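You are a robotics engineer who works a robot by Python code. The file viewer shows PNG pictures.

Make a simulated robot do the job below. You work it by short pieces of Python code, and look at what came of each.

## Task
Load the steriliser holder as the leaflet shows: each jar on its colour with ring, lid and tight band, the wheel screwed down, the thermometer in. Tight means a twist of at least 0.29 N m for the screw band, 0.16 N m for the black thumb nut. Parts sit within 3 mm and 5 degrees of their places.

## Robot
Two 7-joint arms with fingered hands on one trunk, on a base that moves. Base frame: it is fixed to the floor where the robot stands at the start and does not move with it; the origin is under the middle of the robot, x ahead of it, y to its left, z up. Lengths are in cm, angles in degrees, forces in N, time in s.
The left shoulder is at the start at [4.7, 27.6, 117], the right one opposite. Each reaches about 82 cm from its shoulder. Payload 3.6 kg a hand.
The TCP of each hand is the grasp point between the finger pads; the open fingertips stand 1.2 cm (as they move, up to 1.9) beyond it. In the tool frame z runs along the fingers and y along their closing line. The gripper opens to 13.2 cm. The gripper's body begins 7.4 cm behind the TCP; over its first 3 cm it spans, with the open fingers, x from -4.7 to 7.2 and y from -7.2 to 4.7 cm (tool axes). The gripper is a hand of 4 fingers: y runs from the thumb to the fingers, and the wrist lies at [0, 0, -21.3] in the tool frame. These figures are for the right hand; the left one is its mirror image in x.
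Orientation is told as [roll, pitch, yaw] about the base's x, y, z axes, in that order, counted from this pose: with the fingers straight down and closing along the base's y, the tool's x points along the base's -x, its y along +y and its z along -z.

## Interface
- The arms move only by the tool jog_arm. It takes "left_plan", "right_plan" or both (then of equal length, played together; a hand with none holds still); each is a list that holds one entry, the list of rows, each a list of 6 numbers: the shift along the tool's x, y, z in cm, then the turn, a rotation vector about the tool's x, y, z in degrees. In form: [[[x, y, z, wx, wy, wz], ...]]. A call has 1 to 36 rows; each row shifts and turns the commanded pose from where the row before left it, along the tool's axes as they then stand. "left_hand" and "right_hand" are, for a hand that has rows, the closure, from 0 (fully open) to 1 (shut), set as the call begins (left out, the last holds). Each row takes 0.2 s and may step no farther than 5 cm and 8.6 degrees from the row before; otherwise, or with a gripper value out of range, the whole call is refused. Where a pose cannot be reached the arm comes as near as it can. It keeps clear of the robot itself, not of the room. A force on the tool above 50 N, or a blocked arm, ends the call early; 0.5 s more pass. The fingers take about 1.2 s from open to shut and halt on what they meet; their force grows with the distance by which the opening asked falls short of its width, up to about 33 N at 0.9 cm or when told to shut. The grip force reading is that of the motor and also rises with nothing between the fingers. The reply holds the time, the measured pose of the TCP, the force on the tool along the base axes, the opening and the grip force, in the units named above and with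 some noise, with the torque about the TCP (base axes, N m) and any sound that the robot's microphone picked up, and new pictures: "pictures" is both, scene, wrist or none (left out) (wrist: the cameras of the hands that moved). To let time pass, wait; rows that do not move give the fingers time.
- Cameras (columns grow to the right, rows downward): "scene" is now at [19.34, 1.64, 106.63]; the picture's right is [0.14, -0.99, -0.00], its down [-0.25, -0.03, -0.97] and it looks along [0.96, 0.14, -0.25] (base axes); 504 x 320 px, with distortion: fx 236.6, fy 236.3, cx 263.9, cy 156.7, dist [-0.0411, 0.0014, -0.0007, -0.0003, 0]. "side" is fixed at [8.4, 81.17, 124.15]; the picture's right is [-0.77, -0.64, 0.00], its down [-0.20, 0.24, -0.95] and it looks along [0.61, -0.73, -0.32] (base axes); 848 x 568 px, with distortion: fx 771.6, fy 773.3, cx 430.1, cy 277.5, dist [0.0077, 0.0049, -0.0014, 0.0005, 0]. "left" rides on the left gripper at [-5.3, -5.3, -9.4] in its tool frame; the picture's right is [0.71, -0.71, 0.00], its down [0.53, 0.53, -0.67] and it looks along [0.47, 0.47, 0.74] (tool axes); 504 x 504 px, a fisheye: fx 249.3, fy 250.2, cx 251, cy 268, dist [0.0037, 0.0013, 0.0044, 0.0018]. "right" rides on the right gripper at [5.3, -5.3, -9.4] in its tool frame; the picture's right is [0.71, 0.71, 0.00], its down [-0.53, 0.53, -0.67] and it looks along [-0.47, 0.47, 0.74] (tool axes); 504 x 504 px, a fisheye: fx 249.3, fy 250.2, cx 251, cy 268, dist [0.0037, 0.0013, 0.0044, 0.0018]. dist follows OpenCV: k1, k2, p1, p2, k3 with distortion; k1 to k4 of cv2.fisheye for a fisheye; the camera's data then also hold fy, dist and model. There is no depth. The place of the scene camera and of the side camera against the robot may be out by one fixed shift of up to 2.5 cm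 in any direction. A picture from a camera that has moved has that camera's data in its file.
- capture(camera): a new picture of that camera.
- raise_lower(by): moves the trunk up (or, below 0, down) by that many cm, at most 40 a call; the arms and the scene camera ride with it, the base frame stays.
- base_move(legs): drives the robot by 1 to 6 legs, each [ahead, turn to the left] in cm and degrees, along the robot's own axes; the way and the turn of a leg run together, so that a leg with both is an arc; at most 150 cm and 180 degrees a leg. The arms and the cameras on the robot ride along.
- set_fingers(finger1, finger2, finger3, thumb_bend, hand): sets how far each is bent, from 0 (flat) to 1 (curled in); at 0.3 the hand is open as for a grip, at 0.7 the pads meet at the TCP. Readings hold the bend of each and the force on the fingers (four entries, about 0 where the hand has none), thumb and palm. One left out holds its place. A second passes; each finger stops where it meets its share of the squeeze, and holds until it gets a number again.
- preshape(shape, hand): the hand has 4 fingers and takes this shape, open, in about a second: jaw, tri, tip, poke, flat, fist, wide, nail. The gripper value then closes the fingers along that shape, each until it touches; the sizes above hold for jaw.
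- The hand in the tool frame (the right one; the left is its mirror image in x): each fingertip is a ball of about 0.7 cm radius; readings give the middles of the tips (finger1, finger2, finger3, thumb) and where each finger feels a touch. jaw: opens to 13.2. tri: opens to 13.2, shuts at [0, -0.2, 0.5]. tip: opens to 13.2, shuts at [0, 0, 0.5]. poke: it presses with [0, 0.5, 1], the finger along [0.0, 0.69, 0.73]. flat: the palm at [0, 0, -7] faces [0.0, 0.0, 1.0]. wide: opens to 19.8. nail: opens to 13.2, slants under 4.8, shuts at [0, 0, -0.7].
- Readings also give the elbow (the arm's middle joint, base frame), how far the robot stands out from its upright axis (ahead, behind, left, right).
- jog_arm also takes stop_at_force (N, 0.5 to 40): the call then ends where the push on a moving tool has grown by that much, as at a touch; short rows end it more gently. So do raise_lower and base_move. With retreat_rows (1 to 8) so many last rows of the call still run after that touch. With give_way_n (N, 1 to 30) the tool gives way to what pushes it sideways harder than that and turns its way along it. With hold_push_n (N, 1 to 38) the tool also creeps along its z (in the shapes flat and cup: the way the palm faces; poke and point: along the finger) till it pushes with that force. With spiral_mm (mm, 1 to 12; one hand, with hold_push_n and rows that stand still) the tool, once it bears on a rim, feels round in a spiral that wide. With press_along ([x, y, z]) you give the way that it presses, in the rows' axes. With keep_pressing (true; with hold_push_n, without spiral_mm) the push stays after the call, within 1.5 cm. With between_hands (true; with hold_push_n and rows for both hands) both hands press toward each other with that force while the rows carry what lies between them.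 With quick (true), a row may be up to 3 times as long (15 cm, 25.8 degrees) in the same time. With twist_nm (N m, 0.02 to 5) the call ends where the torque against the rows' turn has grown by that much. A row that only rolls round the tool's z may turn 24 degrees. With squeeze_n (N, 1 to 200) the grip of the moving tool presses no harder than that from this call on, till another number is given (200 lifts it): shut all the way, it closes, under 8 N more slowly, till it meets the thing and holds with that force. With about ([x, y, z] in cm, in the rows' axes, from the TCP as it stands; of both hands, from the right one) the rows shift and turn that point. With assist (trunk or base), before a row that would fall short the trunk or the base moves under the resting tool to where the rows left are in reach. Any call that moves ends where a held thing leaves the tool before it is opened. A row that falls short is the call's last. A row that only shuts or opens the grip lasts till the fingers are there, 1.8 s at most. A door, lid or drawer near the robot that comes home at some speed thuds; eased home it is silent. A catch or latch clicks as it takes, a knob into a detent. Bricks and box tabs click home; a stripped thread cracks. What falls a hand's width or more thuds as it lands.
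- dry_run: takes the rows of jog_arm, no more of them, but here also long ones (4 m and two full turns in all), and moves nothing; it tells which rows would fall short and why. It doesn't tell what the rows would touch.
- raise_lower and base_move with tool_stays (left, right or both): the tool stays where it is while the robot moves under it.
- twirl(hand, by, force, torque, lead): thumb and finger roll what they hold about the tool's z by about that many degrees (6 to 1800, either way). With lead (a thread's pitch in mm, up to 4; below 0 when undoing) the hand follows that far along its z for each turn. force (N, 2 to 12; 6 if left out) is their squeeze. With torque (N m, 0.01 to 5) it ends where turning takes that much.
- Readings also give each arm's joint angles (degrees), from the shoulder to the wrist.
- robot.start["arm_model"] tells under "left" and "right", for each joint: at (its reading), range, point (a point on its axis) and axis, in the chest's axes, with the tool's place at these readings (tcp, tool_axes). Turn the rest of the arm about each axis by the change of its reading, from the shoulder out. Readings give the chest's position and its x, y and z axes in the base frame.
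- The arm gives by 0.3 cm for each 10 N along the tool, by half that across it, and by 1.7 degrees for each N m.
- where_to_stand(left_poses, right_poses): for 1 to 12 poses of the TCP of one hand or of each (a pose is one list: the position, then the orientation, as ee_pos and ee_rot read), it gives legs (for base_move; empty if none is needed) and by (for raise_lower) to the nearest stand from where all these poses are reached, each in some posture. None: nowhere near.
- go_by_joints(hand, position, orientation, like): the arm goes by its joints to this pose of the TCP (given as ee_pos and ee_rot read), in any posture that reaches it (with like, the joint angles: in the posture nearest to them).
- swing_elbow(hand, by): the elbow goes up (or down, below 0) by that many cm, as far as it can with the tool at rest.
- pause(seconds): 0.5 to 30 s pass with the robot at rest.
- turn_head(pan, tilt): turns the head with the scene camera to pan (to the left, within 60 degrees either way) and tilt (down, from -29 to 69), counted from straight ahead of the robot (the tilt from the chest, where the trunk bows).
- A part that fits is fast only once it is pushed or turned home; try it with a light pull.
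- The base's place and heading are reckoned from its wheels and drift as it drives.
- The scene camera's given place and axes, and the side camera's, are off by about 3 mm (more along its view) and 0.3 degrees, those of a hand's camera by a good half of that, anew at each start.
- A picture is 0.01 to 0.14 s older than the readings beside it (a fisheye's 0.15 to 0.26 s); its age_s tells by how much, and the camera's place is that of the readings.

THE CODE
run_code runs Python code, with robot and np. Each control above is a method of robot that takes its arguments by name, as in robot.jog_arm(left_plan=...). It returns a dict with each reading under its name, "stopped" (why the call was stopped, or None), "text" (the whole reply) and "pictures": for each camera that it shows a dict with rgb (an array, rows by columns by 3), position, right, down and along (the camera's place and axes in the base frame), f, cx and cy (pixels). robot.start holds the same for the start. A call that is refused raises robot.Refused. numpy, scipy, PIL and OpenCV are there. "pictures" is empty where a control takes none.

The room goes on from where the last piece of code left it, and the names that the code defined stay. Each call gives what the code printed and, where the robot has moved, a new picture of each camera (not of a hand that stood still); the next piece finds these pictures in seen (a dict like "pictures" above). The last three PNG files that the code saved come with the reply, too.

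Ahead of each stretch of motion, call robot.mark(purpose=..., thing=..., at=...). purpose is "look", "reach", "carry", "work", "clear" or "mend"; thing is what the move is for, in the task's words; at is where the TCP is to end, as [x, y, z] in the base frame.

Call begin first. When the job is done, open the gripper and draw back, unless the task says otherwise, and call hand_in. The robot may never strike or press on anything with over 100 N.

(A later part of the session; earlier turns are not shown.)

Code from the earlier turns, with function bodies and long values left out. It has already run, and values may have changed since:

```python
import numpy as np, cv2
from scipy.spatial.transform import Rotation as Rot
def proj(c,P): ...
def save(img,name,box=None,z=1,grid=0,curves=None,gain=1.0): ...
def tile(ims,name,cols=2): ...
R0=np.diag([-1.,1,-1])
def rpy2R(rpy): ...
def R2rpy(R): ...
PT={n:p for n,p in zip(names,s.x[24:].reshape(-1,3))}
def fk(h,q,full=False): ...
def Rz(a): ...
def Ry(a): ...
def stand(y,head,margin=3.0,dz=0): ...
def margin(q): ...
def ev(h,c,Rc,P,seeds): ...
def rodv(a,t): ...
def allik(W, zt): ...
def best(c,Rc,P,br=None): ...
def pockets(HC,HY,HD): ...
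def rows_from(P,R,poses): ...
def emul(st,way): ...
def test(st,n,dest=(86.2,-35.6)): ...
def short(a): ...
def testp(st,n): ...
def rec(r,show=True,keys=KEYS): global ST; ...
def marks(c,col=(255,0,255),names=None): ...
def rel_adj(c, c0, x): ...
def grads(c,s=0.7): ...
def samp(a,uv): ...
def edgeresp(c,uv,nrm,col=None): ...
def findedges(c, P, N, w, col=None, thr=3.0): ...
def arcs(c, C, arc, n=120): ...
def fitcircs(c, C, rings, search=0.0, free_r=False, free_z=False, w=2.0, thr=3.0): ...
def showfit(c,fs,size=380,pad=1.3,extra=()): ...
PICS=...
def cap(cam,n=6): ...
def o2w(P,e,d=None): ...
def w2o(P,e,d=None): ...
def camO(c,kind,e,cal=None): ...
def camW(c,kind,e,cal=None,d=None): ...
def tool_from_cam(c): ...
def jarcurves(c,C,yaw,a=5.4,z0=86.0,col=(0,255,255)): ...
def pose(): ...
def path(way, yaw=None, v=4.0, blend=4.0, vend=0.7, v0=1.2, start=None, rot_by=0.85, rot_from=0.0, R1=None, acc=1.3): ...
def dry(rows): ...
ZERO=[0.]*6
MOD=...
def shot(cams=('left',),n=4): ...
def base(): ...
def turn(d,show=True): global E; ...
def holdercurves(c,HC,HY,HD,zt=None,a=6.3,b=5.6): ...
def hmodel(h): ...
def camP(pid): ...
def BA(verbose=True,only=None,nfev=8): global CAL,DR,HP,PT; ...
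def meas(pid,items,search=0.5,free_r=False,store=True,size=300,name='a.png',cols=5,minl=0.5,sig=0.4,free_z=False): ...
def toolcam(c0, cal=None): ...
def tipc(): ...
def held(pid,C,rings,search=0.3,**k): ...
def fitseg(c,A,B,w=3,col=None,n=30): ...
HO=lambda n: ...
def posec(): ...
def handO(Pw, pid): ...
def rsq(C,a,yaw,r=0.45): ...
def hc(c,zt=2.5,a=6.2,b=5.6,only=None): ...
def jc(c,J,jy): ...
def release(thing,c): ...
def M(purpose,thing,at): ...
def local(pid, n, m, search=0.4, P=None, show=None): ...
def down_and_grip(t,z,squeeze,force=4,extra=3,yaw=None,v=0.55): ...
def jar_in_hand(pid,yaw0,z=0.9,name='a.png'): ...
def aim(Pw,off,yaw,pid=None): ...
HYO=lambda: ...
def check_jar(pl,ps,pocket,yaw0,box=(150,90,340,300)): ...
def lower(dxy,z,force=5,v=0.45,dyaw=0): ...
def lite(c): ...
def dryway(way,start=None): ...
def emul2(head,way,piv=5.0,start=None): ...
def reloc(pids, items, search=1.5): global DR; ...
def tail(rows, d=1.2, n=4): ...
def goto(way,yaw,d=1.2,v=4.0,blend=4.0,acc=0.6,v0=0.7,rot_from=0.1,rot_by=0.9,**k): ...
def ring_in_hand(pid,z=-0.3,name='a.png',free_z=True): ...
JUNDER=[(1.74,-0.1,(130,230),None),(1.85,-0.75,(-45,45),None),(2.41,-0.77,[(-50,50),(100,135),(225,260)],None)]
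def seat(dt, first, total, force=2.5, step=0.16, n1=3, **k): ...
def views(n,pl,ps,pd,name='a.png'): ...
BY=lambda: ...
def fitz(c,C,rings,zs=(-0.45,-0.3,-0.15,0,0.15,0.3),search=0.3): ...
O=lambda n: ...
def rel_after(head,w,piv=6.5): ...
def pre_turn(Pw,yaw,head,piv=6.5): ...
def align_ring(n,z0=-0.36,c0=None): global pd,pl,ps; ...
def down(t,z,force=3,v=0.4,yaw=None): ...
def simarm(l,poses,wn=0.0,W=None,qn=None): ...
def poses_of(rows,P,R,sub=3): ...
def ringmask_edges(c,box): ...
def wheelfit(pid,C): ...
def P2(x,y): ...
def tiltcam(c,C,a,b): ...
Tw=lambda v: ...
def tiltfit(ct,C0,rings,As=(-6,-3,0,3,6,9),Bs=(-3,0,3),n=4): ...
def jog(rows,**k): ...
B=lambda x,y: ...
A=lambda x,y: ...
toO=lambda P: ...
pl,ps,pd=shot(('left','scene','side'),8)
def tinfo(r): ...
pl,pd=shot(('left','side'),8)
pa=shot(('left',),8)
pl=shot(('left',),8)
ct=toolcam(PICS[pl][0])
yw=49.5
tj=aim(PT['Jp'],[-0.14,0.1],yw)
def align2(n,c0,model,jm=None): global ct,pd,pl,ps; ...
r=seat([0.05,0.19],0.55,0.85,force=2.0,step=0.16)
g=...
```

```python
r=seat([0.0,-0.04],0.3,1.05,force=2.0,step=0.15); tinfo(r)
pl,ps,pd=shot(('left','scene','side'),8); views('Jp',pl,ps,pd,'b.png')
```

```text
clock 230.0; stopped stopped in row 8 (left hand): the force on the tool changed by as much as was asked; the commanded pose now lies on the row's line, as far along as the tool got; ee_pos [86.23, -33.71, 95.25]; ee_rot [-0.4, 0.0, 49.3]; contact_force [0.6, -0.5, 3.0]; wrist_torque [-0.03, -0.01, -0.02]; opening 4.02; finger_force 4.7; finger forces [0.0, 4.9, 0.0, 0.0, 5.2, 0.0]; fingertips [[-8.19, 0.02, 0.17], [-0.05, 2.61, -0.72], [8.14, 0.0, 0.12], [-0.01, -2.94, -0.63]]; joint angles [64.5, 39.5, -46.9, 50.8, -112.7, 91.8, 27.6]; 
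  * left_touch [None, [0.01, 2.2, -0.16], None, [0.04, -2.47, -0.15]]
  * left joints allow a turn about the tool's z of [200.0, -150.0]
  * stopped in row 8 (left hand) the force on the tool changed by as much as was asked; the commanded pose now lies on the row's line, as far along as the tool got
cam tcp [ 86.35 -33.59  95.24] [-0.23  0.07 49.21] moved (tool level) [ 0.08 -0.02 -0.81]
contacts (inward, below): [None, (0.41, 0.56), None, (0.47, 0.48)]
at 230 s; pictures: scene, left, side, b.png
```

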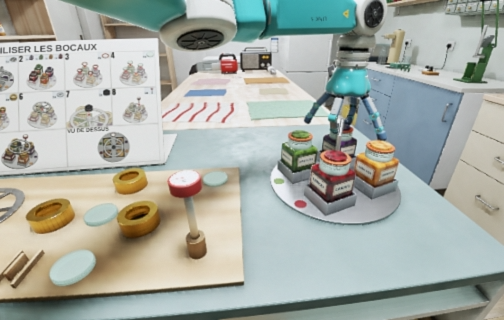

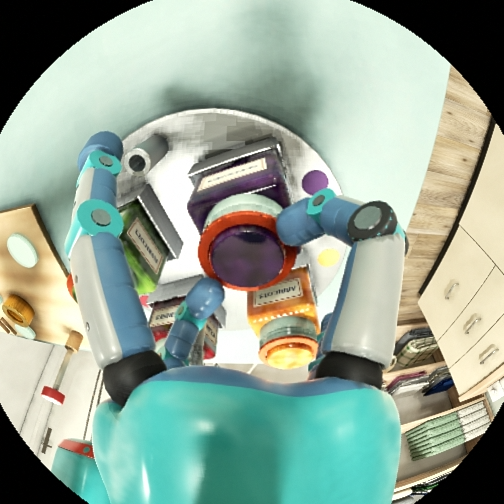

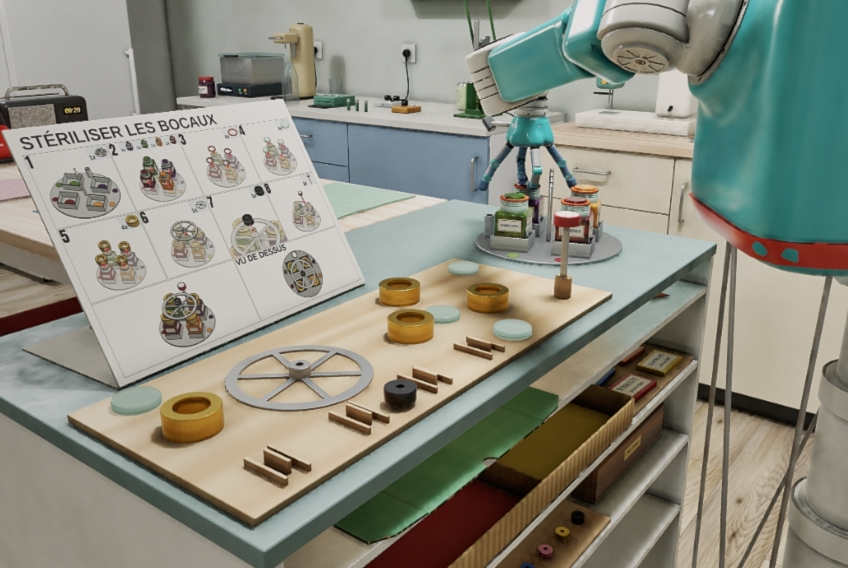

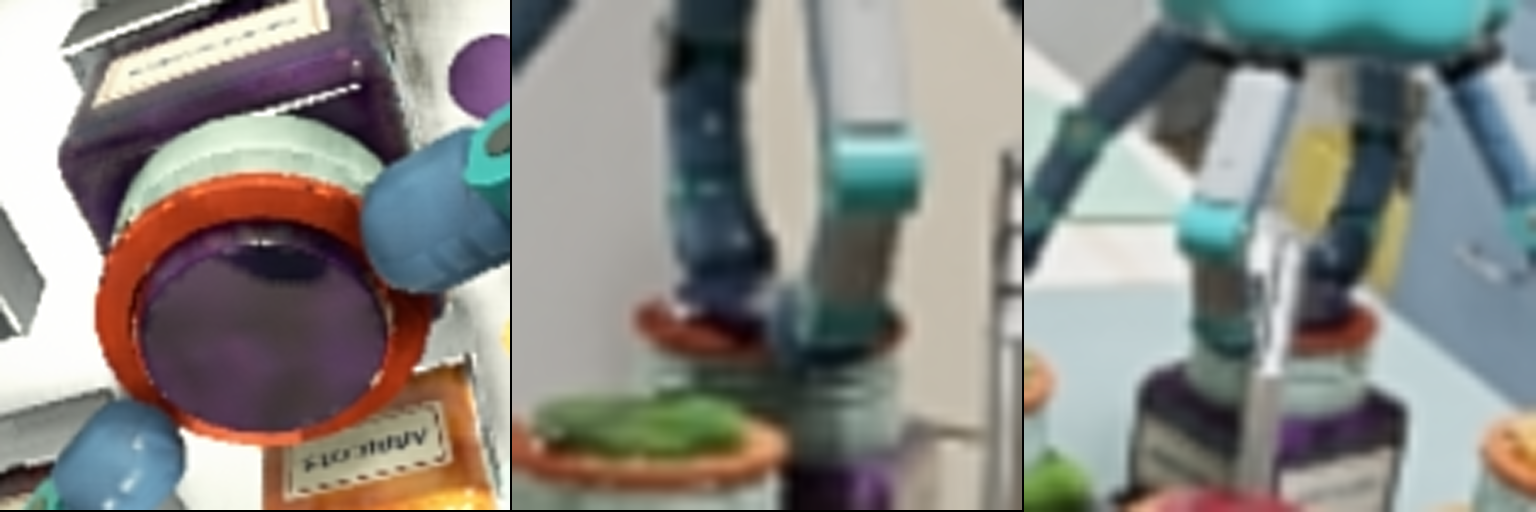

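```python
r=release('ring',0.57)
pl,ps,pd=shot(('left','scene','side'),8); views('Jp',pl,ps,pd,'b.png')
p,R=posec(); yw=22.7+0
L=O('l4'); t=aim(PT['l4'],[-0.12,0.11],30)
way=[[p[0],p[1],102.3],[84.5,-22,102.3],[t[0]+0.5,t[1]-3,97],[t[0],t[1],93.5],[t[0],t[1],91.2]]
rows=path(way,yaw=30,v=3.6,v0=0.6,vend=0.5,start=(p,R),blend=2.5,acc=0.6,rot_from=0.35,rot_by=0.9); print(len(rows),dry(rows))
for P_,R_ in poses_of(rows,p,R,1): print(np.round(P_,1),round(R2rpy(R_)[2]),end=' | ')
```

```text
opened 231.5 5.68 [0.1, 0.0, 0.1, 0.0, 0.0, 0.1] [-1.0, -0.3, -0.2] [[-9.63, 0.03, -0.94], [-0.01, 3.57, -0.24], [9.19, 0.01, -0.49], [0.03, -3.51, -0.29]]
16 None
[ 86.3 -33.7  96. ] 49 | [ 86.3 -33.7  97.3] 49 | [ 86.3 -33.7  99.2] 49 | [ 86.2 -33.2 101.5] 49 | [ 85.8 -30.5 102.3] 49 | [ 85.3 -27.2 102.3] 49 | [ 84.8 -23.9 102.3] 47 | [ 84.  -20.7 101.7] 45 | [ 82.9 -17.7 100.4] 42 | [ 81.8 -14.8  99.1] 40 | [ 80.7 -11.9  97.9] 37 | [80.  -9.6 96.4] 34 | [79.7 -8.1 94.7] 32 | [79.5 -7.2 93.2] 30 | [79.5 -7.  91.9] 30 | [79.5 -7.  91.2] 30 |
at 232 s; pictures: scene, left, side, b.png
```

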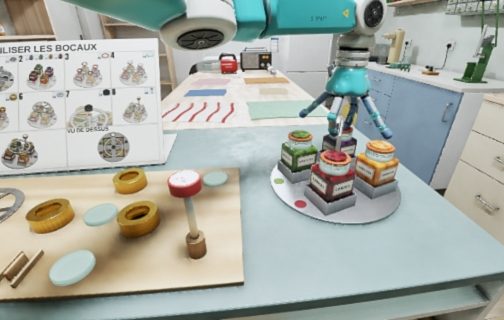

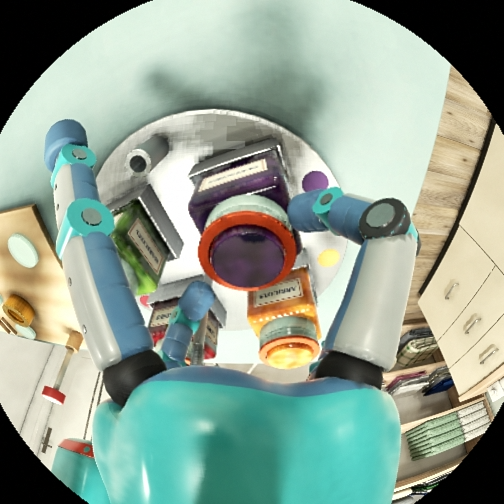

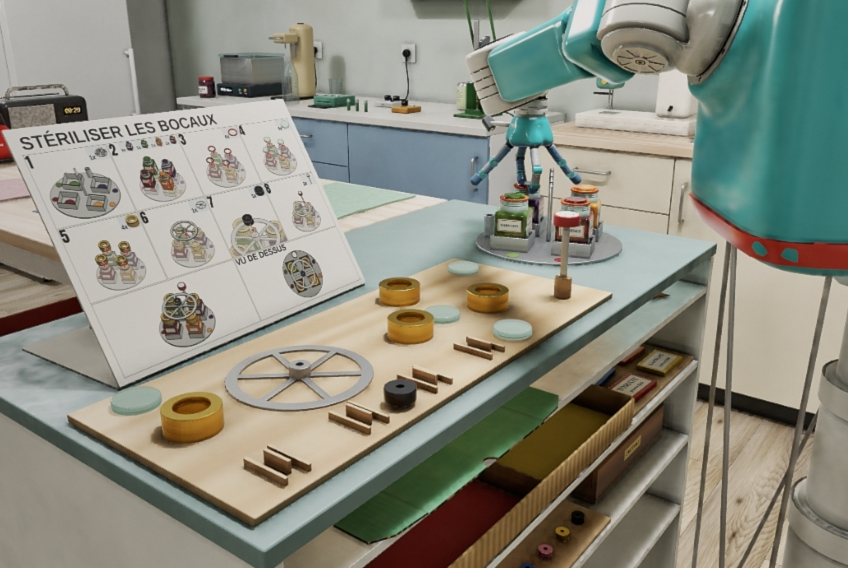

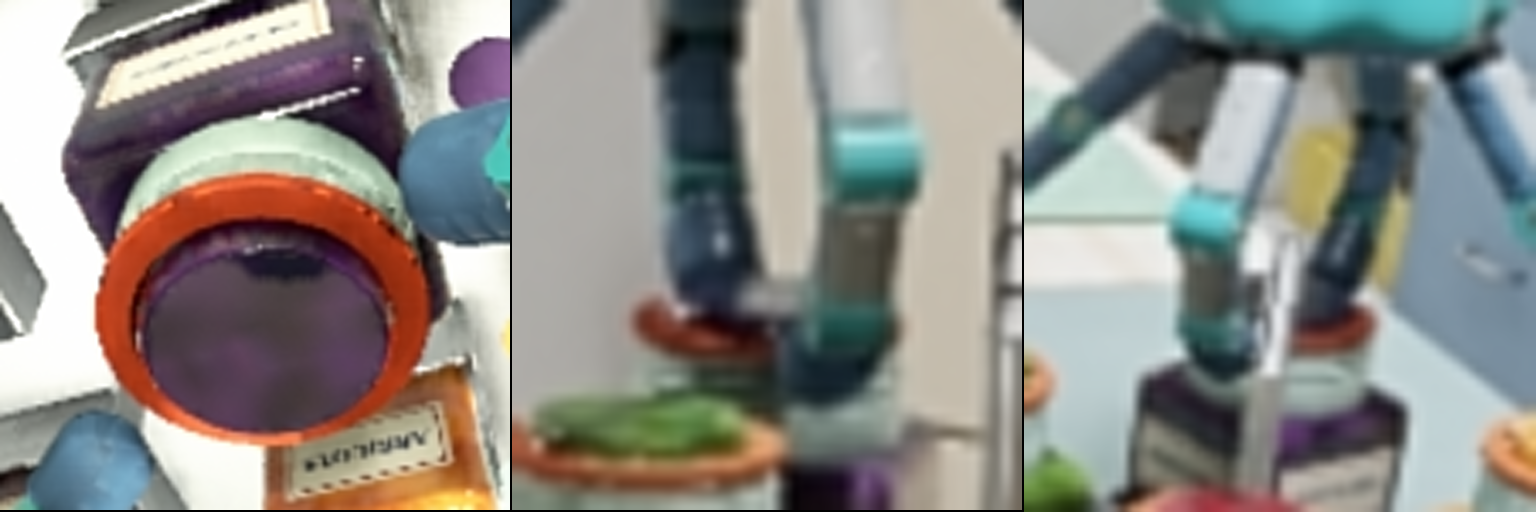

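```python
M('reach','lid',[t[0],t[1],88.2])
r=jog(rows)
r=rec(robot.preshape(shape='jaw',hand='left'))
pl,ps,pd=shot(('left','scene','side'),8); ct=toolcam(PICS[pl][0]); p,R=tool_from_cam(PICS[pl][0]); print(p)
Lt=R0@R.T@(handO(PT['l4'],pl)-p); f=fitcircs(ct,Lt,MOD['lid'],search=0.5,free_r=True); g=fitz(ct,f['C'],MOD['lid']); print(Lt,f['C'],f['r'],f['inl'],g['C'],g['inl'])
tile([showfit(ct,f,700,1.4),save(camP(pd),None,(435,250,495,290),14)],'b.png',2)
```

```text
clock 235.2; stopped None; ee_pos [79.4, -7.0, 91.46]; ee_rot [0.3, 0.0, 30.0]; contact_force [-0.2, 0.7, -0.3]; wrist_torque [-0.01, -0.02, 0.02]; opening 5.69; finger_force 0.1; finger forces [0.0, 0.0, 0.0, 0.0, 0.0, 0.0]; fingertips [[-9.63, 0.03, -0.94], [-0.01, 3.57, -0.24], [9.22, 0.06, -0.64], [0.03, -3.51, -0.29]]; joint angles [18.4, 81.7, -32.3, 112.0, -102.4, 79.1, 22.3]; 
  * left joints allow a turn about the tool's z of [190.0, -160.0]
clock 236.1; stopped None; ee_pos [79.4, -7.01, 91.48]; ee_rot [0.4, 0.0, 30.0]; contact_force [-0.3, 1.1, 0.4]; wrist_torque [0.02, -0.01, 0.0]; opening 13.1; finger_force 0.1; finger forces [0.0, 0.0, 0.0, 0.0, 0.0, 0.1]; fingertips [[-7.34, 0.04, 0.5], [-0.02, 7.27, 0.5], [6.92, 0.06, 0.7], [0.04, -7.13, 0.52]]; joint angles [18.4, 81.7, -32.3, 112.0, -102.3, 79.2, 22.3]; 
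[79.29 -6.97 91.32]
[ 0.04 -0.06 -3.72] [-0.02  0.14 -3.72] [2.36 2.45] 0.7777777777777778 [-0.09  0.19 -4.  ] 0.7592592592592593
at 236 s; pictures: scene, left, side, b.png
```

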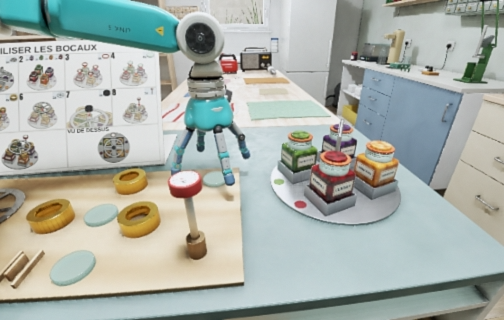

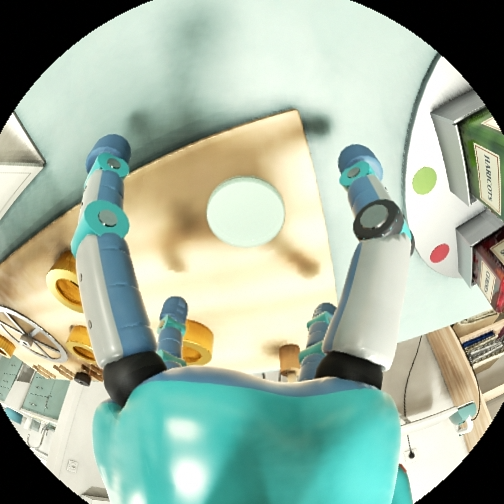

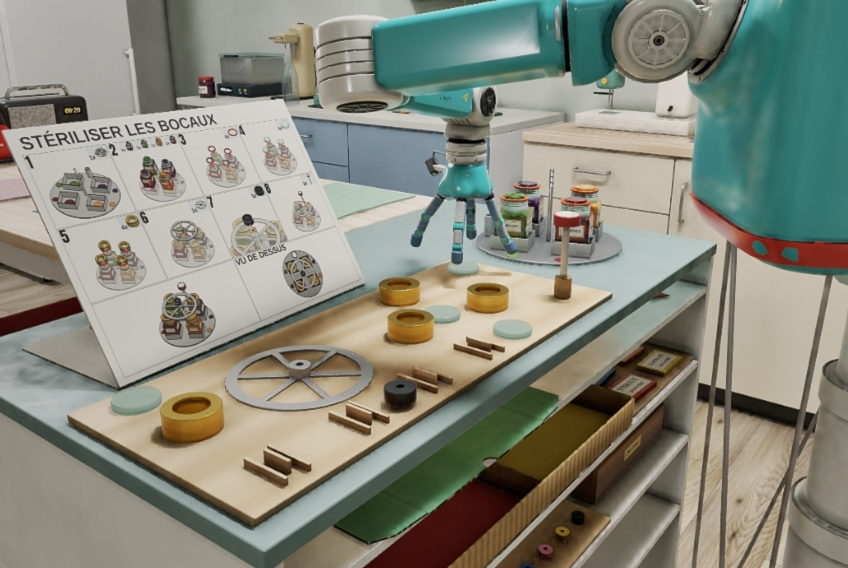

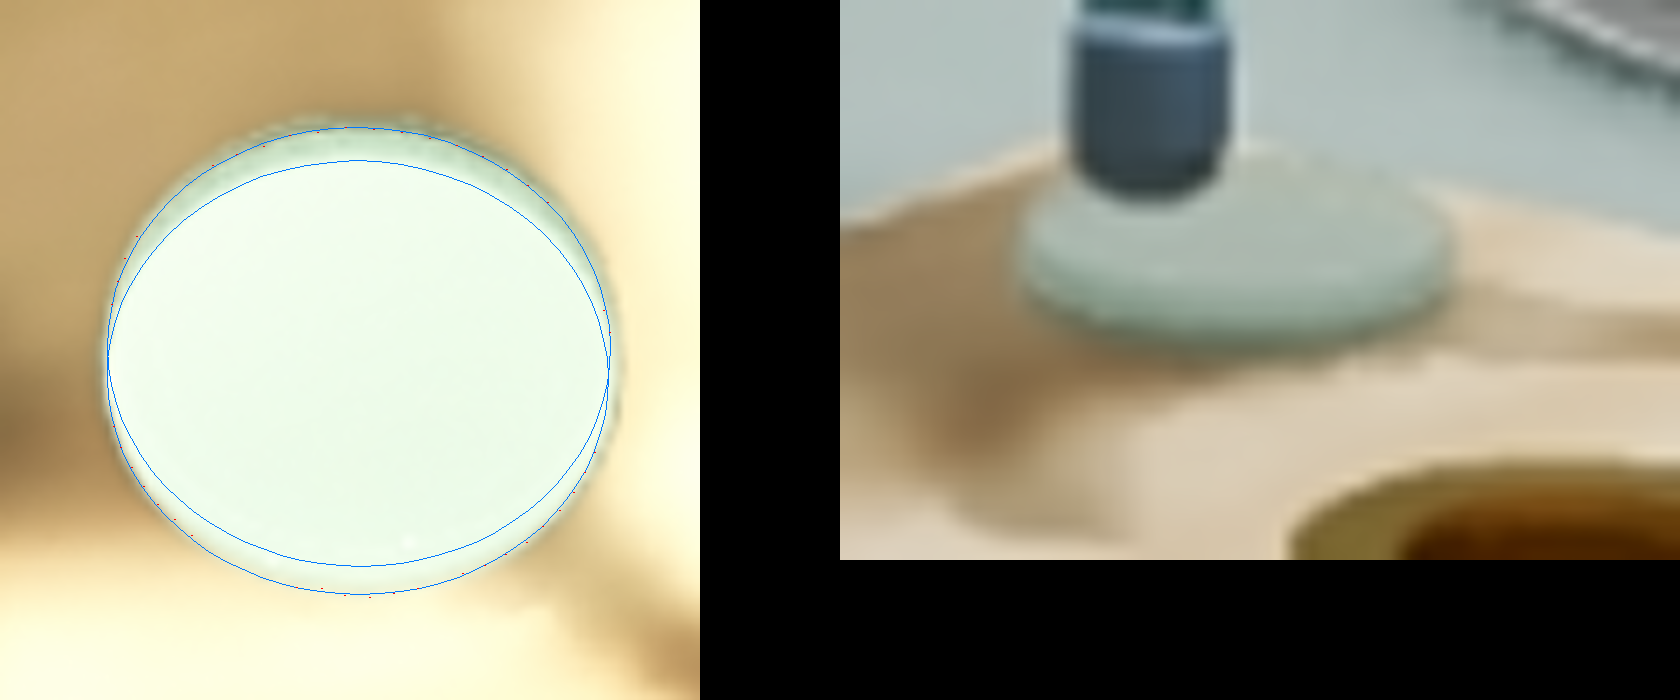

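```python
r=jog([[-0.02,0.01,0.5,0,0,0],[-0.03,0.01,0.7,0,0,0],[-0.02,0,0.7,0,0,0],[0,0,0.5,0,0,0]],left_hand=0.54,squeeze_n=200,show=False)
r=jog([[0,0,0.3,0,0,0],[0,0,0.22,0,0,0]]+[[0,0,0.14,0,0,0]]*5,stop_at_force=1.5); print(posec()[0]); tinfo(r)
if r['stopped'] and r['left_ee_pos'][2]<88.45:
    r=jog([ZERO]*4,left_hand=1.0,squeeze_n=6,hold_push_n=3); print(posec()[0]); tinfo(r)
    M('carry','lid',[86.4,-33.8,96.7])
    r=jog([[0,0,-0.3,0,0,0],[0,0,-0.45,0,0,0],[0,0,-0.35,0,0,0]]); print(posec()[0]); tinfo(r)
pa=shot(('left',),8); ct=toolcam(PICS[pa][0])
save(camP(pa),'b.png',(170,180,330,320),5)
```

```text
clock 238.9; stopped stopped in row 5 (left hand): the force on the tool changed by as much as was asked; the commanded pose now lies on the row's line, as far along as the tool got; ee_pos [79.48, -7.03, 88.26]; ee_rot [0.3, 0.1, 30.0]; contact_force [0.7, -1.8, 1.8]; wrist_torque [0.0, -0.03, 0.0]; opening 6.19; finger_force 0.1; finger forces [1.0, 0.0, 0.8, 0.1, 0.0, 0.1]; fingertips [[-3.69, 0.0, 0.54], [0.05, 3.71, 0.49], [3.66, 0.01, 0.47], [-0.01, -3.73, 0.53]]; joint angles [17.3, 78.6, -34.7, 109.3, -106.1, 76.7, 21.5]; 
  * left_touch [[-3.78, -0.08, 1.28], None, [3.67, -0.22, 1.3], None]
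  * left joints allow a turn about the tool's z of [190.0, -170.0]
  * stopped in row 5 (left hand) the force on the tool changed by as much as was asked; the commanded pose now lies on the row's line, as far along as the tool got
[79.39 -6.74 88.09]
contacts (inward, below): [(-0.09, 0.74), None, (-0.01, 0.83), None]
clock 240.5; stopped None; ee_pos [79.48, -6.98, 88.26]; ee_rot [0.5, 0.0, 30.1]; contact_force [-0.2, 0.4, 1.5]; wrist_torque [0.01, 0.0, -0.03]; opening 4.52; finger_force 6.6; finger forces [5.3, 5.7, 5.0, 0.0, 5.5, 0.1]; fingertips [[-2.94, -0.06, 0.49], [0.0, 2.8, 0.47], [2.83, 0.0, 0.57], [-0.02, -2.95, 0.51]]; joint angles [17.3, 78.6, -34.7, 109.2, -106.0, 76.8, 21.4]; 
  * left_mean force [0.3, 0.23, 2.48]
  * left_touch [[-2.51, 0.07, 0.64], [0.08, 2.44, 0.59], [2.3, -0.09, 0.6], [-0.14, -2.49, 0.46]]
  * right_mean force [0.06, 0.06, -0.12]
  * left joints allow a turn about the tool's z of [190.0, -170.0]
[79.39 -6.69 88.1 ]
contacts (inward, below): [(0.43, 0.15), (0.36, 0.12), (0.53, 0.03), (0.46, -0.05)]
clock 241.8; stopped stopped in row 3 (left hand): the held thing left the tool; the commanded pose is now the measured one; ee_pos [79.4, -6.87, 89.0]; ee_rot [0.4, 0.1, 30.1]; contact_force [0.2, -0.7, -0.7]; wrist_torque [0.0, 0.01, -0.03]; opening 3.27; finger_force 6.2; finger forces [0.1, 0.1, 0.0, 0.0, 0.0, 0.0]; fingertips [[-1.51, -0.02, 0.12], [0.0, 1.4, 0.07], [1.39, -0.01, 0.09], [-0.04, -1.89, 0.28]]; joint angles [17.5, 79.6, -34.0, 110.1, -104.9, 77.3, 21.6]; 
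  * left joints allow a turn about the tool's z of [190.0, -170.0]
  * stopped in row 3 (left hand) the held thing left the tool; the commanded pose is now the measured one
Traceback (most recent call last):
  File "code131", line 6, in <module>
    r=jog([[0,0,-0.3,0,0,0],[0,0,-0.45,0,0,0],[0,0,-0.35,0,0,0]]); print(posec()[0]); tinfo(r)
  File "code106", line 5, in jog
    raise RuntimeError('STOPPED: '+r['stopped'])
RuntimeError: STOPPED: stopped in row 3 (left hand): the held thing left the tool; the commanded pose is now the measured one
at 242 s; pictures: scene, left, side
```

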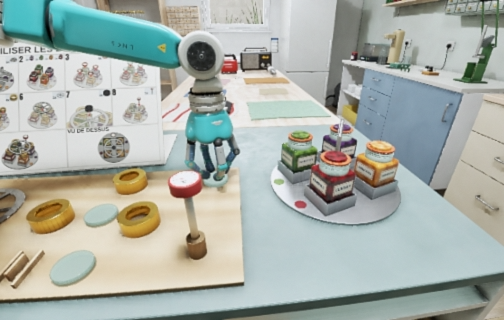

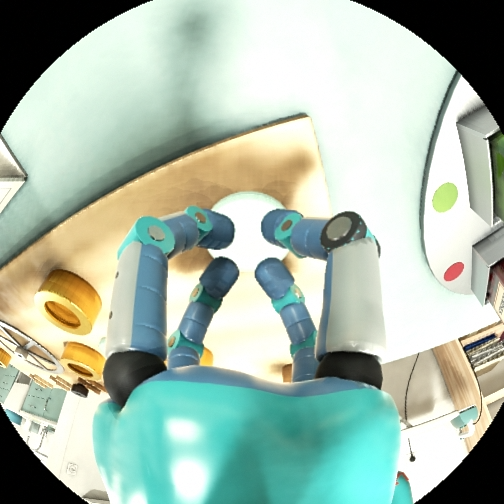

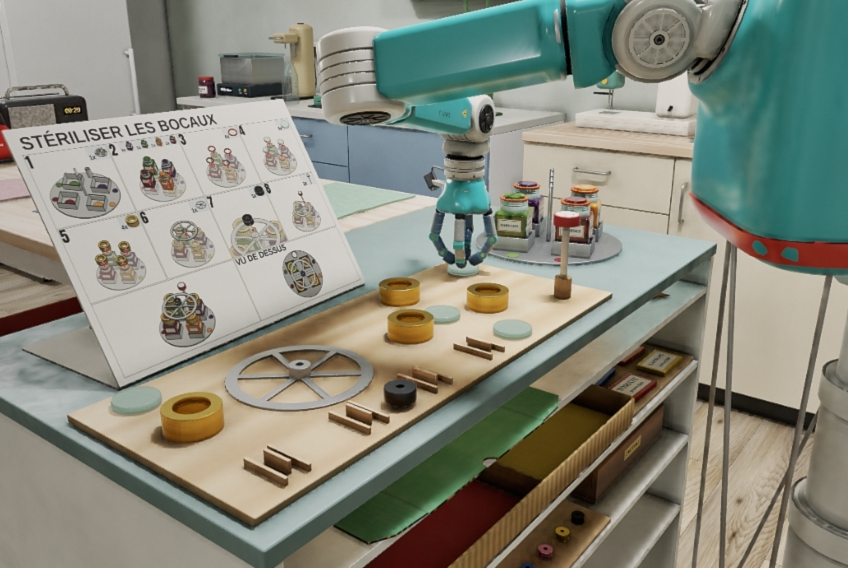

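```python
M('mend','lid',[79.4,-6.9,86.9])
r=jog([[0,0,-0.6,0,0,4],[0,0,-0.7,0,0,8],[0,0,-0.3,0,0,7.5]][:0]+[[0,0,-0.6,0,0,-4],[0,0,-0.7,0,0,-8],[0,0,-0.3,0,0,-7.5]],squeeze_n=200)
assert r['left_ee_pos'][2]>90.3
r=rec(robot.preshape(shape='nail',hand='left'))
pl,pd=shot(('left','side'),8); ct=toolcam(PICS[pl][0]); p,R=tool_from_cam(PICS[pl][0]); print(p,R2rpy(R))
Lt=R0@R.T@(handO(PT['l4'],pl)-p); f=fitcircs(ct,Lt,MOD['lid'],search=0.6,free_r=True); g=fitz(ct,f['C'],MOD['lid']); print(Lt,f['C'],f['r'],f['inl'],g['C'],g['inl'])
showfit(ct,f,700,1.4).save('b.png')
```

```text
clock 243.0; stopped None; ee_pos [79.48, -6.75, 90.52]; ee_rot [0.4, 0.0, 49.5]; contact_force [-0.8, 0.1, 0.0]; wrist_torque [0.0, 0.02, -0.03]; opening 0.0; finger_force 0.1; finger forces [0.0, 0.0, 0.1, 0.0, 0.0, 0.0]; fingertips [[-0.91, 0.01, 0.58], [-0.03, 0.75, 0.69], [0.79, -0.01, 0.62], [-0.02, -0.84, 0.6]]; joint angles [17.0, 80.6, -31.4, 111.3, -103.3, 79.2, 41.0]; 
  * left joints allow a turn about the tool's z of [210.0, -140.0]
clock 243.9; stopped None; ee_pos [79.5, -6.79, 90.5]; ee_rot [0.5, 0.1, 49.4]; contact_force [-1.0, -0.2, 0.0]; wrist_torque [-0.01, -0.01, -0.03]; opening 12.52; finger_force 0.0; finger forces [0.0, 0.0, 0.1, 0.0, 0.0, 0.1]; fingertips [[-9.2, -0.02, -0.64], [0.03, 7.06, 0.76], [9.2, -0.06, -0.47], [0.01, -6.86, 0.74]]; joint angles [17.1, 80.5, -31.4, 111.1, -103.4, 79.3, 40.8]; 
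[79.51 -6.82 90.63] [ 0.57 -0.04 49.36]
[-0.23 -0.   -3.03] [-0.28 -0.06 -3.03] [2.41 2.52] 0.8055555555555556 [-0.23 -0.07 -3.22] 0.8611111111111112
at 244 s; pictures: scene, left, side, b.png
```

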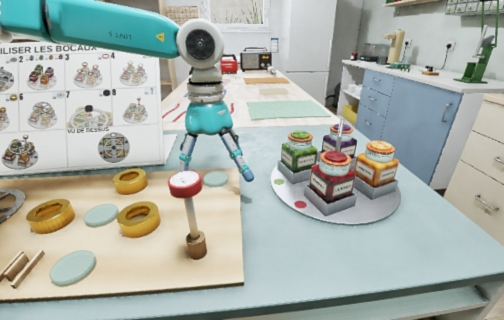

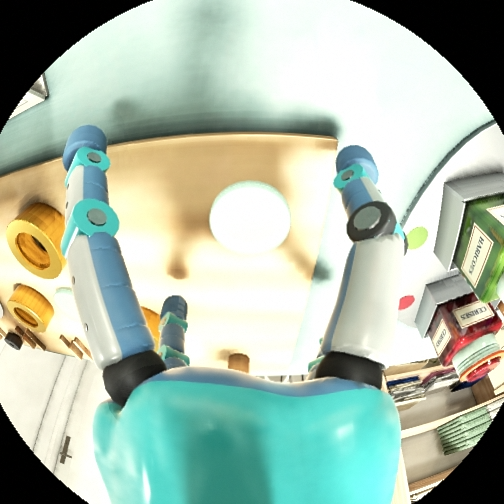

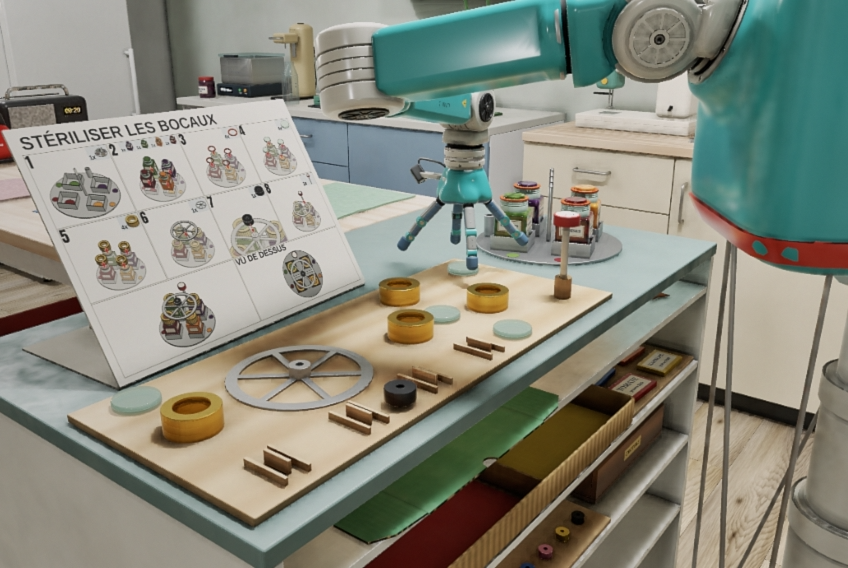

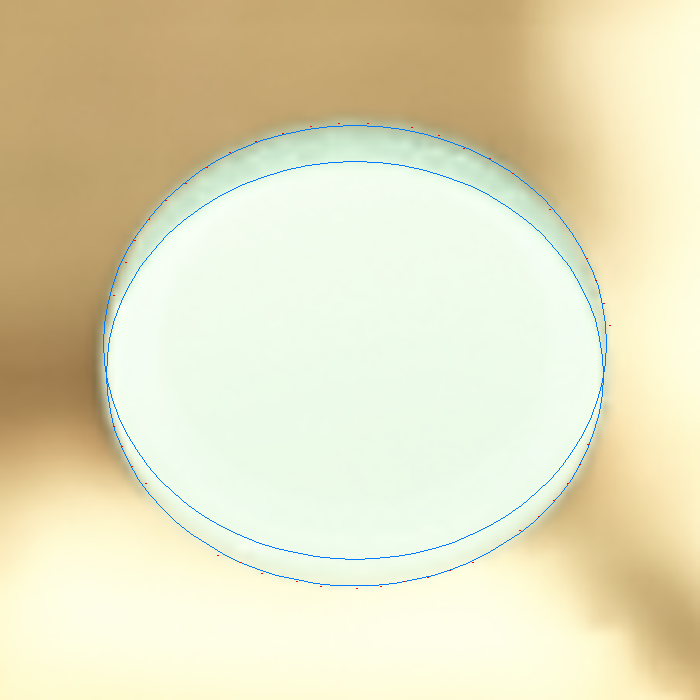

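```python
def level_rot(R):
    y=R2rpy(R)[2]; return Rot.from_matrix(R.T@rpy2R([0,0,y])).as_rotvec(degrees=True)
def nail_pick(C,thick,squeeze=5,c0=0.585,tgt=(-0.13,0.06),thing='lid',to=None,c1=0.64):
    p,R=posec(); h=-C[2]+thick-0.38; dx,dy=C[0]-tgt[0],C[1]-tgt[1]; w=level_rot(R)
    n=max(int(np.ceil((h-0.45)/0.48)),2); k=min(3,n)
    rows=[[-dx/k*(i<k),dy/k*(i<k),(h-0.45)/n,w[0]/k*(i<k),w[1]/k*(i<k),0] for i in range(n)]+[[0,0,0.2,0,0,0]]+[[0,0,0.14,0,0,0]]*5
    rows=[[float(x) for x in q] for q in rows]
    kw={'left_hand':c0} if c0 else {}
    r=jog(rows,stop_at_force=1.3,show=False,squeeze_n=200,**kw); z=posec()[0][2]; print('touch at',z,'after',p[2]-z,'expected',h,r['left_opening']); tinfo(r)
    if not r['stopped'] or abs(p[2]-z-h)>0.4: print('CHECK'); return r
    r=jog([ZERO]*4,left_hand=c1,hold_push_n=3.5,show=False); print(posec()[0],r['left_opening']); tinfo(r)
    r=jog([ZERO]*3,left_hand=1.0,squeeze_n=squeeze,hold_push_n=3,show=False); print(posec()[0],r['left_opening'],r['left_finger forces']); tinfo(r)
    return r
r=nail_pick([-0.25,-0.07,-3.1],0.75)
if 3.6<r['left_opening']<4.8:
    M('carry','lid',[86.4,-33.8,95.5])
    r=jog([[0,0,-0.4,0,0,0],[0,0,-0.8,0,0,0],[0,0,-0.6,0,0,0]]); print(posec()[0]); tinfo(r)
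pa,pd=shot(('left','side'),8); ct=toolcam(PICS[pa][0]); b_=tiltfit(ct,[-0.13,0.06,0.7],MOD['lid'],As=(-3,0,3),n=3)
tile([showfit(b_[5],b_[4],700,1.5),save(camP(pd),None,(430,235,500,290),12)],'b.png',2)
```

```text
touch at 87.36709923144215 after 3.2626649297250907 expected 3.47 5.44
contacts (inward, below): []
[79.49 -7.06 86.88] 4.87
contacts (inward, below): [None, (0.15, 0.67), None, None]
[79.49 -7.09 86.85] 4.66 [0.1, 5.6, 0.0, 0.0, 4.1, 0.1]
contacts (inward, below): [None, (0.47, 0.31), None, (0.38, 0.05)]
clock 250.7; stopped None; ee_pos [79.46, -7.08, 88.5]; ee_rot [-0.2, 0.1, 49.4]; contact_force [0.5, 0.3, -0.9]; wrist_torque [0.0, 0.03, -0.01]; opening 4.62; finger_force 5.1; finger forces [0.0, 3.3, 0.0, 0.0, 3.2, 0.0]; fingertips [[-7.9, 0.04, 0.2], [0.0, 2.84, -0.67], [8.59, -0.03, -0.15], [-0.01, -2.86, -0.68]]; joint angles [16.3, 78.4, -32.9, 110.0, -106.4, 77.2, 40.9]; 
  * left_touch [None, [-0.03, 2.23, -0.68], None, [0.04, -2.41, -0.77]]
  * left joints allow a turn about the tool's z of [210.0, -150.0]
[79.4  -7.07 88.44]
contacts (inward, below): [None, (0.61, -0.01), None, (0.45, -0.09)]
0.74 (0, 3, array([0.04, 0.03, 0.89]))
0.74 (3, 3, array([-0.01,  0.04,  0.81]))
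0.6 (0, 0, array([-0.05,  0.09,  0.65]))
at 251 s; pictures: scene, left, side, b.png
```

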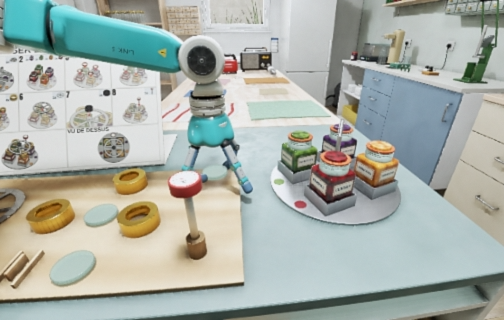

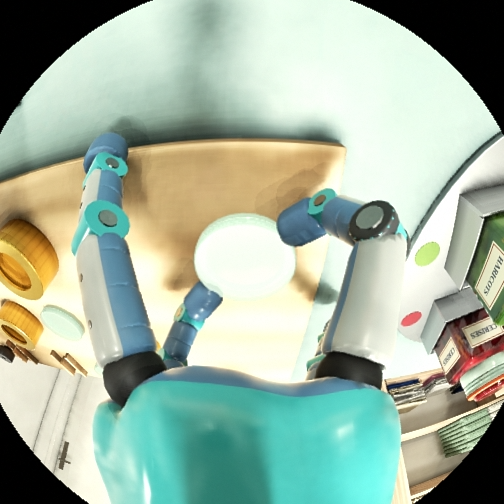

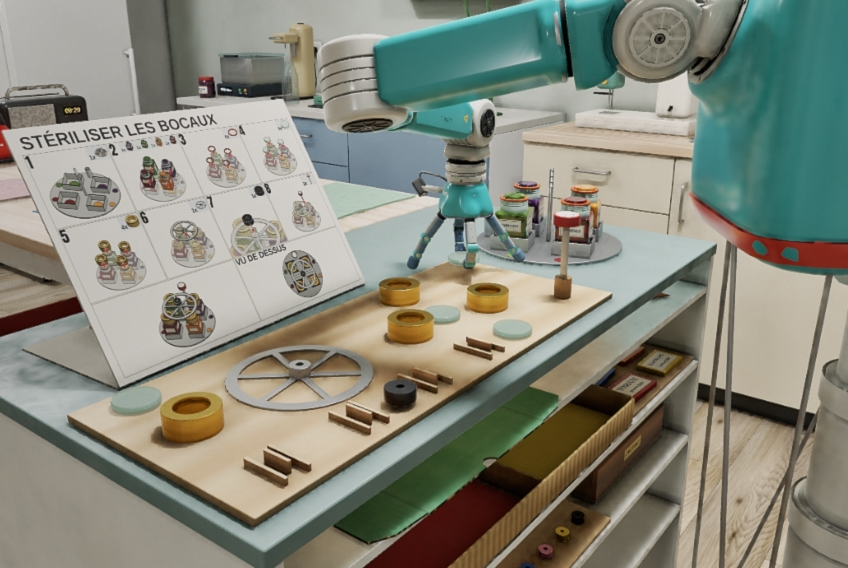

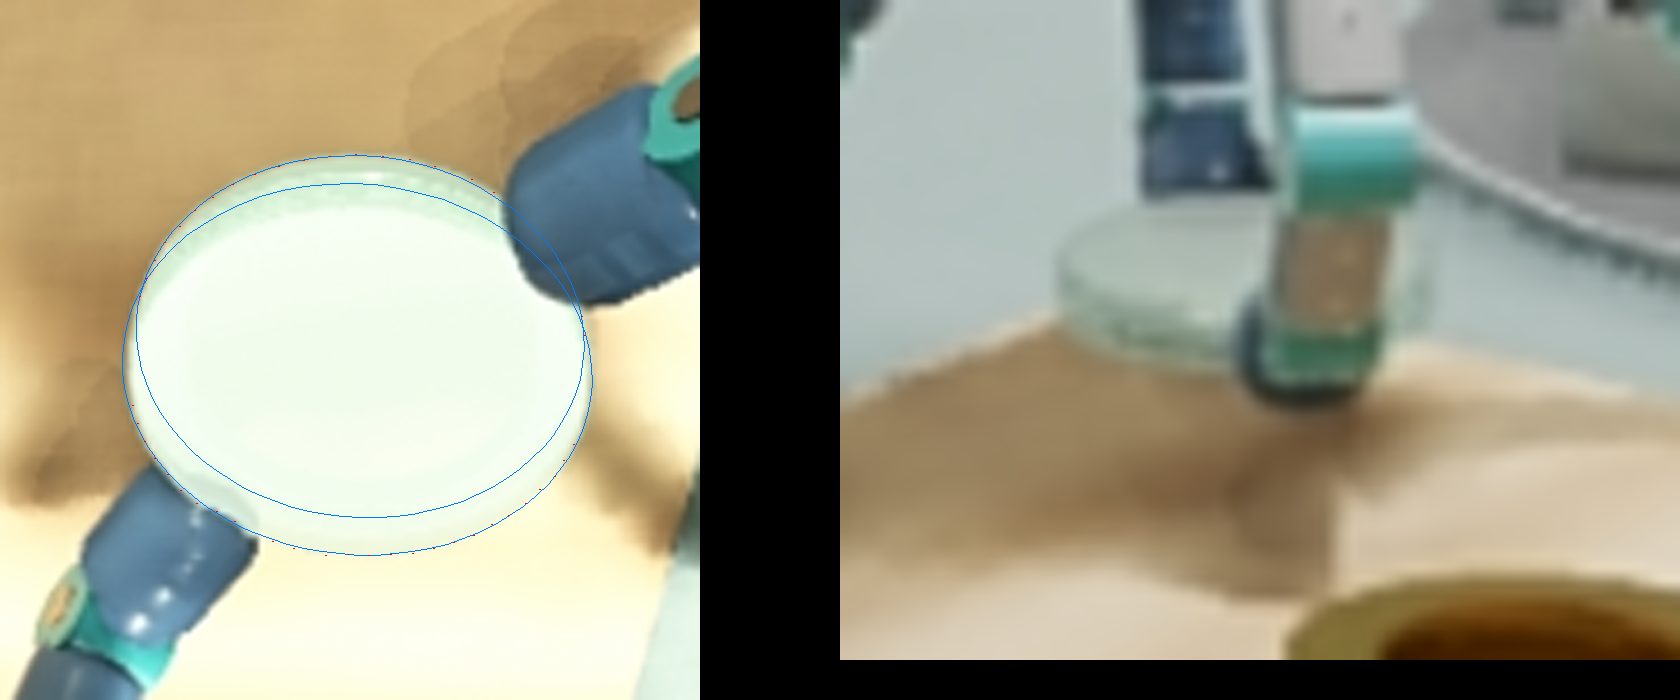

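```python
for th in [0.6,0.7,0.8,0.9]:
    for r1 in [2.4,2.45]:
        m=[(r1,-0.08,[(115,260)],None),(2.43,-th,(-85,35),None)]
        f=fitcircs(ct,[-0.05,0.07,0.75],m,search=0.2,free_z=True); print(th,r1,f['C'],'%.2f %.2f'%(f['inl'],f['rms']))
LIDH=[(2.42,-0.08,[(115,260)],None),(2.43,-0.72,(-85,35),None)]
f0=fitcircs(ct,[-0.05,0.07,0.75],LIDH,search=0.2,free_z=True); print(f0['C'])
p,R=posec(); yw=49.4
JO={}; JO['Jp']=np.r_[86.29,-33.65,0]+Rz(49.3)@np.array([-0.1,-0.02,0])
t=JO['Jp']-Rz(yw)@np.r_[f0['C'][:2],0]; print(t)
r=goto([[p[0],p[1],91.5],[82.5,-14,101.5],[85.6,-27,102.0],[t[0],t[1],101.0],[t[0],t[1],97.0]],yw,d=1.0,v=2.3,blend=2.5,acc=0.35,v0=0.4); tinfo(r)
JRING=[(2.44,-0.48,[(-75,60)],None),(2.45,-0.75,(-60,50),None)]
pl,ps,pd=shot(('left','scene','side'),8); views('Jp',pl,ps,pd,'b.png'); save(camP(pl),'c.png',(180,150,320,305),7)
```

```text
0.6 2.4 [-0.03  0.18  0.79] 0.48 0.36
0.6 2.45 [-0.05  0.08  0.91] 0.82 0.31
0.7 2.4 [-0.09  0.1   0.93] 0.81 0.25
0.7 2.45 [-0.12  0.14  0.83] 0.78 0.30
0.8 2.4 [-0.15  0.17  0.85] 0.78 0.24
0.8 2.45 [ 0.03 -0.    1.  ] 0.74 0.28
0.9 2.4 [-0.03  0.16  0.81] 0.45 0.33
0.9 2.45 [-0.04  0.06  0.92] 0.80 0.29
[-0.11  0.13  0.87]
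[ 86.41 -33.74   0.  ]
clock 256.1; stopped None; ee_pos [86.51, -33.86, 96.91]; ee_rot [-0.2, 0.1, 49.4]; contact_force [-0.2, -0.1, 0.2]; wrist_torque [0.0, 0.01, -0.03]; opening 4.62; finger_force 4.7; finger forces [0.1, 3.3, 0.1, 0.0, 3.2, 0.0]; fingertips [[-7.9, 0.04, 0.2], [0.0, 2.84, -0.67], [8.59, -0.03, -0.15], [-0.01, -2.86, -0.68]]; joint angles [66.8, 40.7, -47.4, 51.0, -111.1, 93.7, 27.8]; 
  * left_touch [None, [0.01, 2.28, -0.71], None, [0.01, -2.36, -0.72]]
  * left joints allow a turn about the tool's z of [200.0, -150.0]
rows 25 cam tcp [ 86.63 -33.66  96.92] [-0.06  0.16 49.32]
contacts (inward, below): [None, (0.56, -0.04), None, (0.5, -0.04)]
at 256 s; pictures: scene, left, side, b.png, c.png
```

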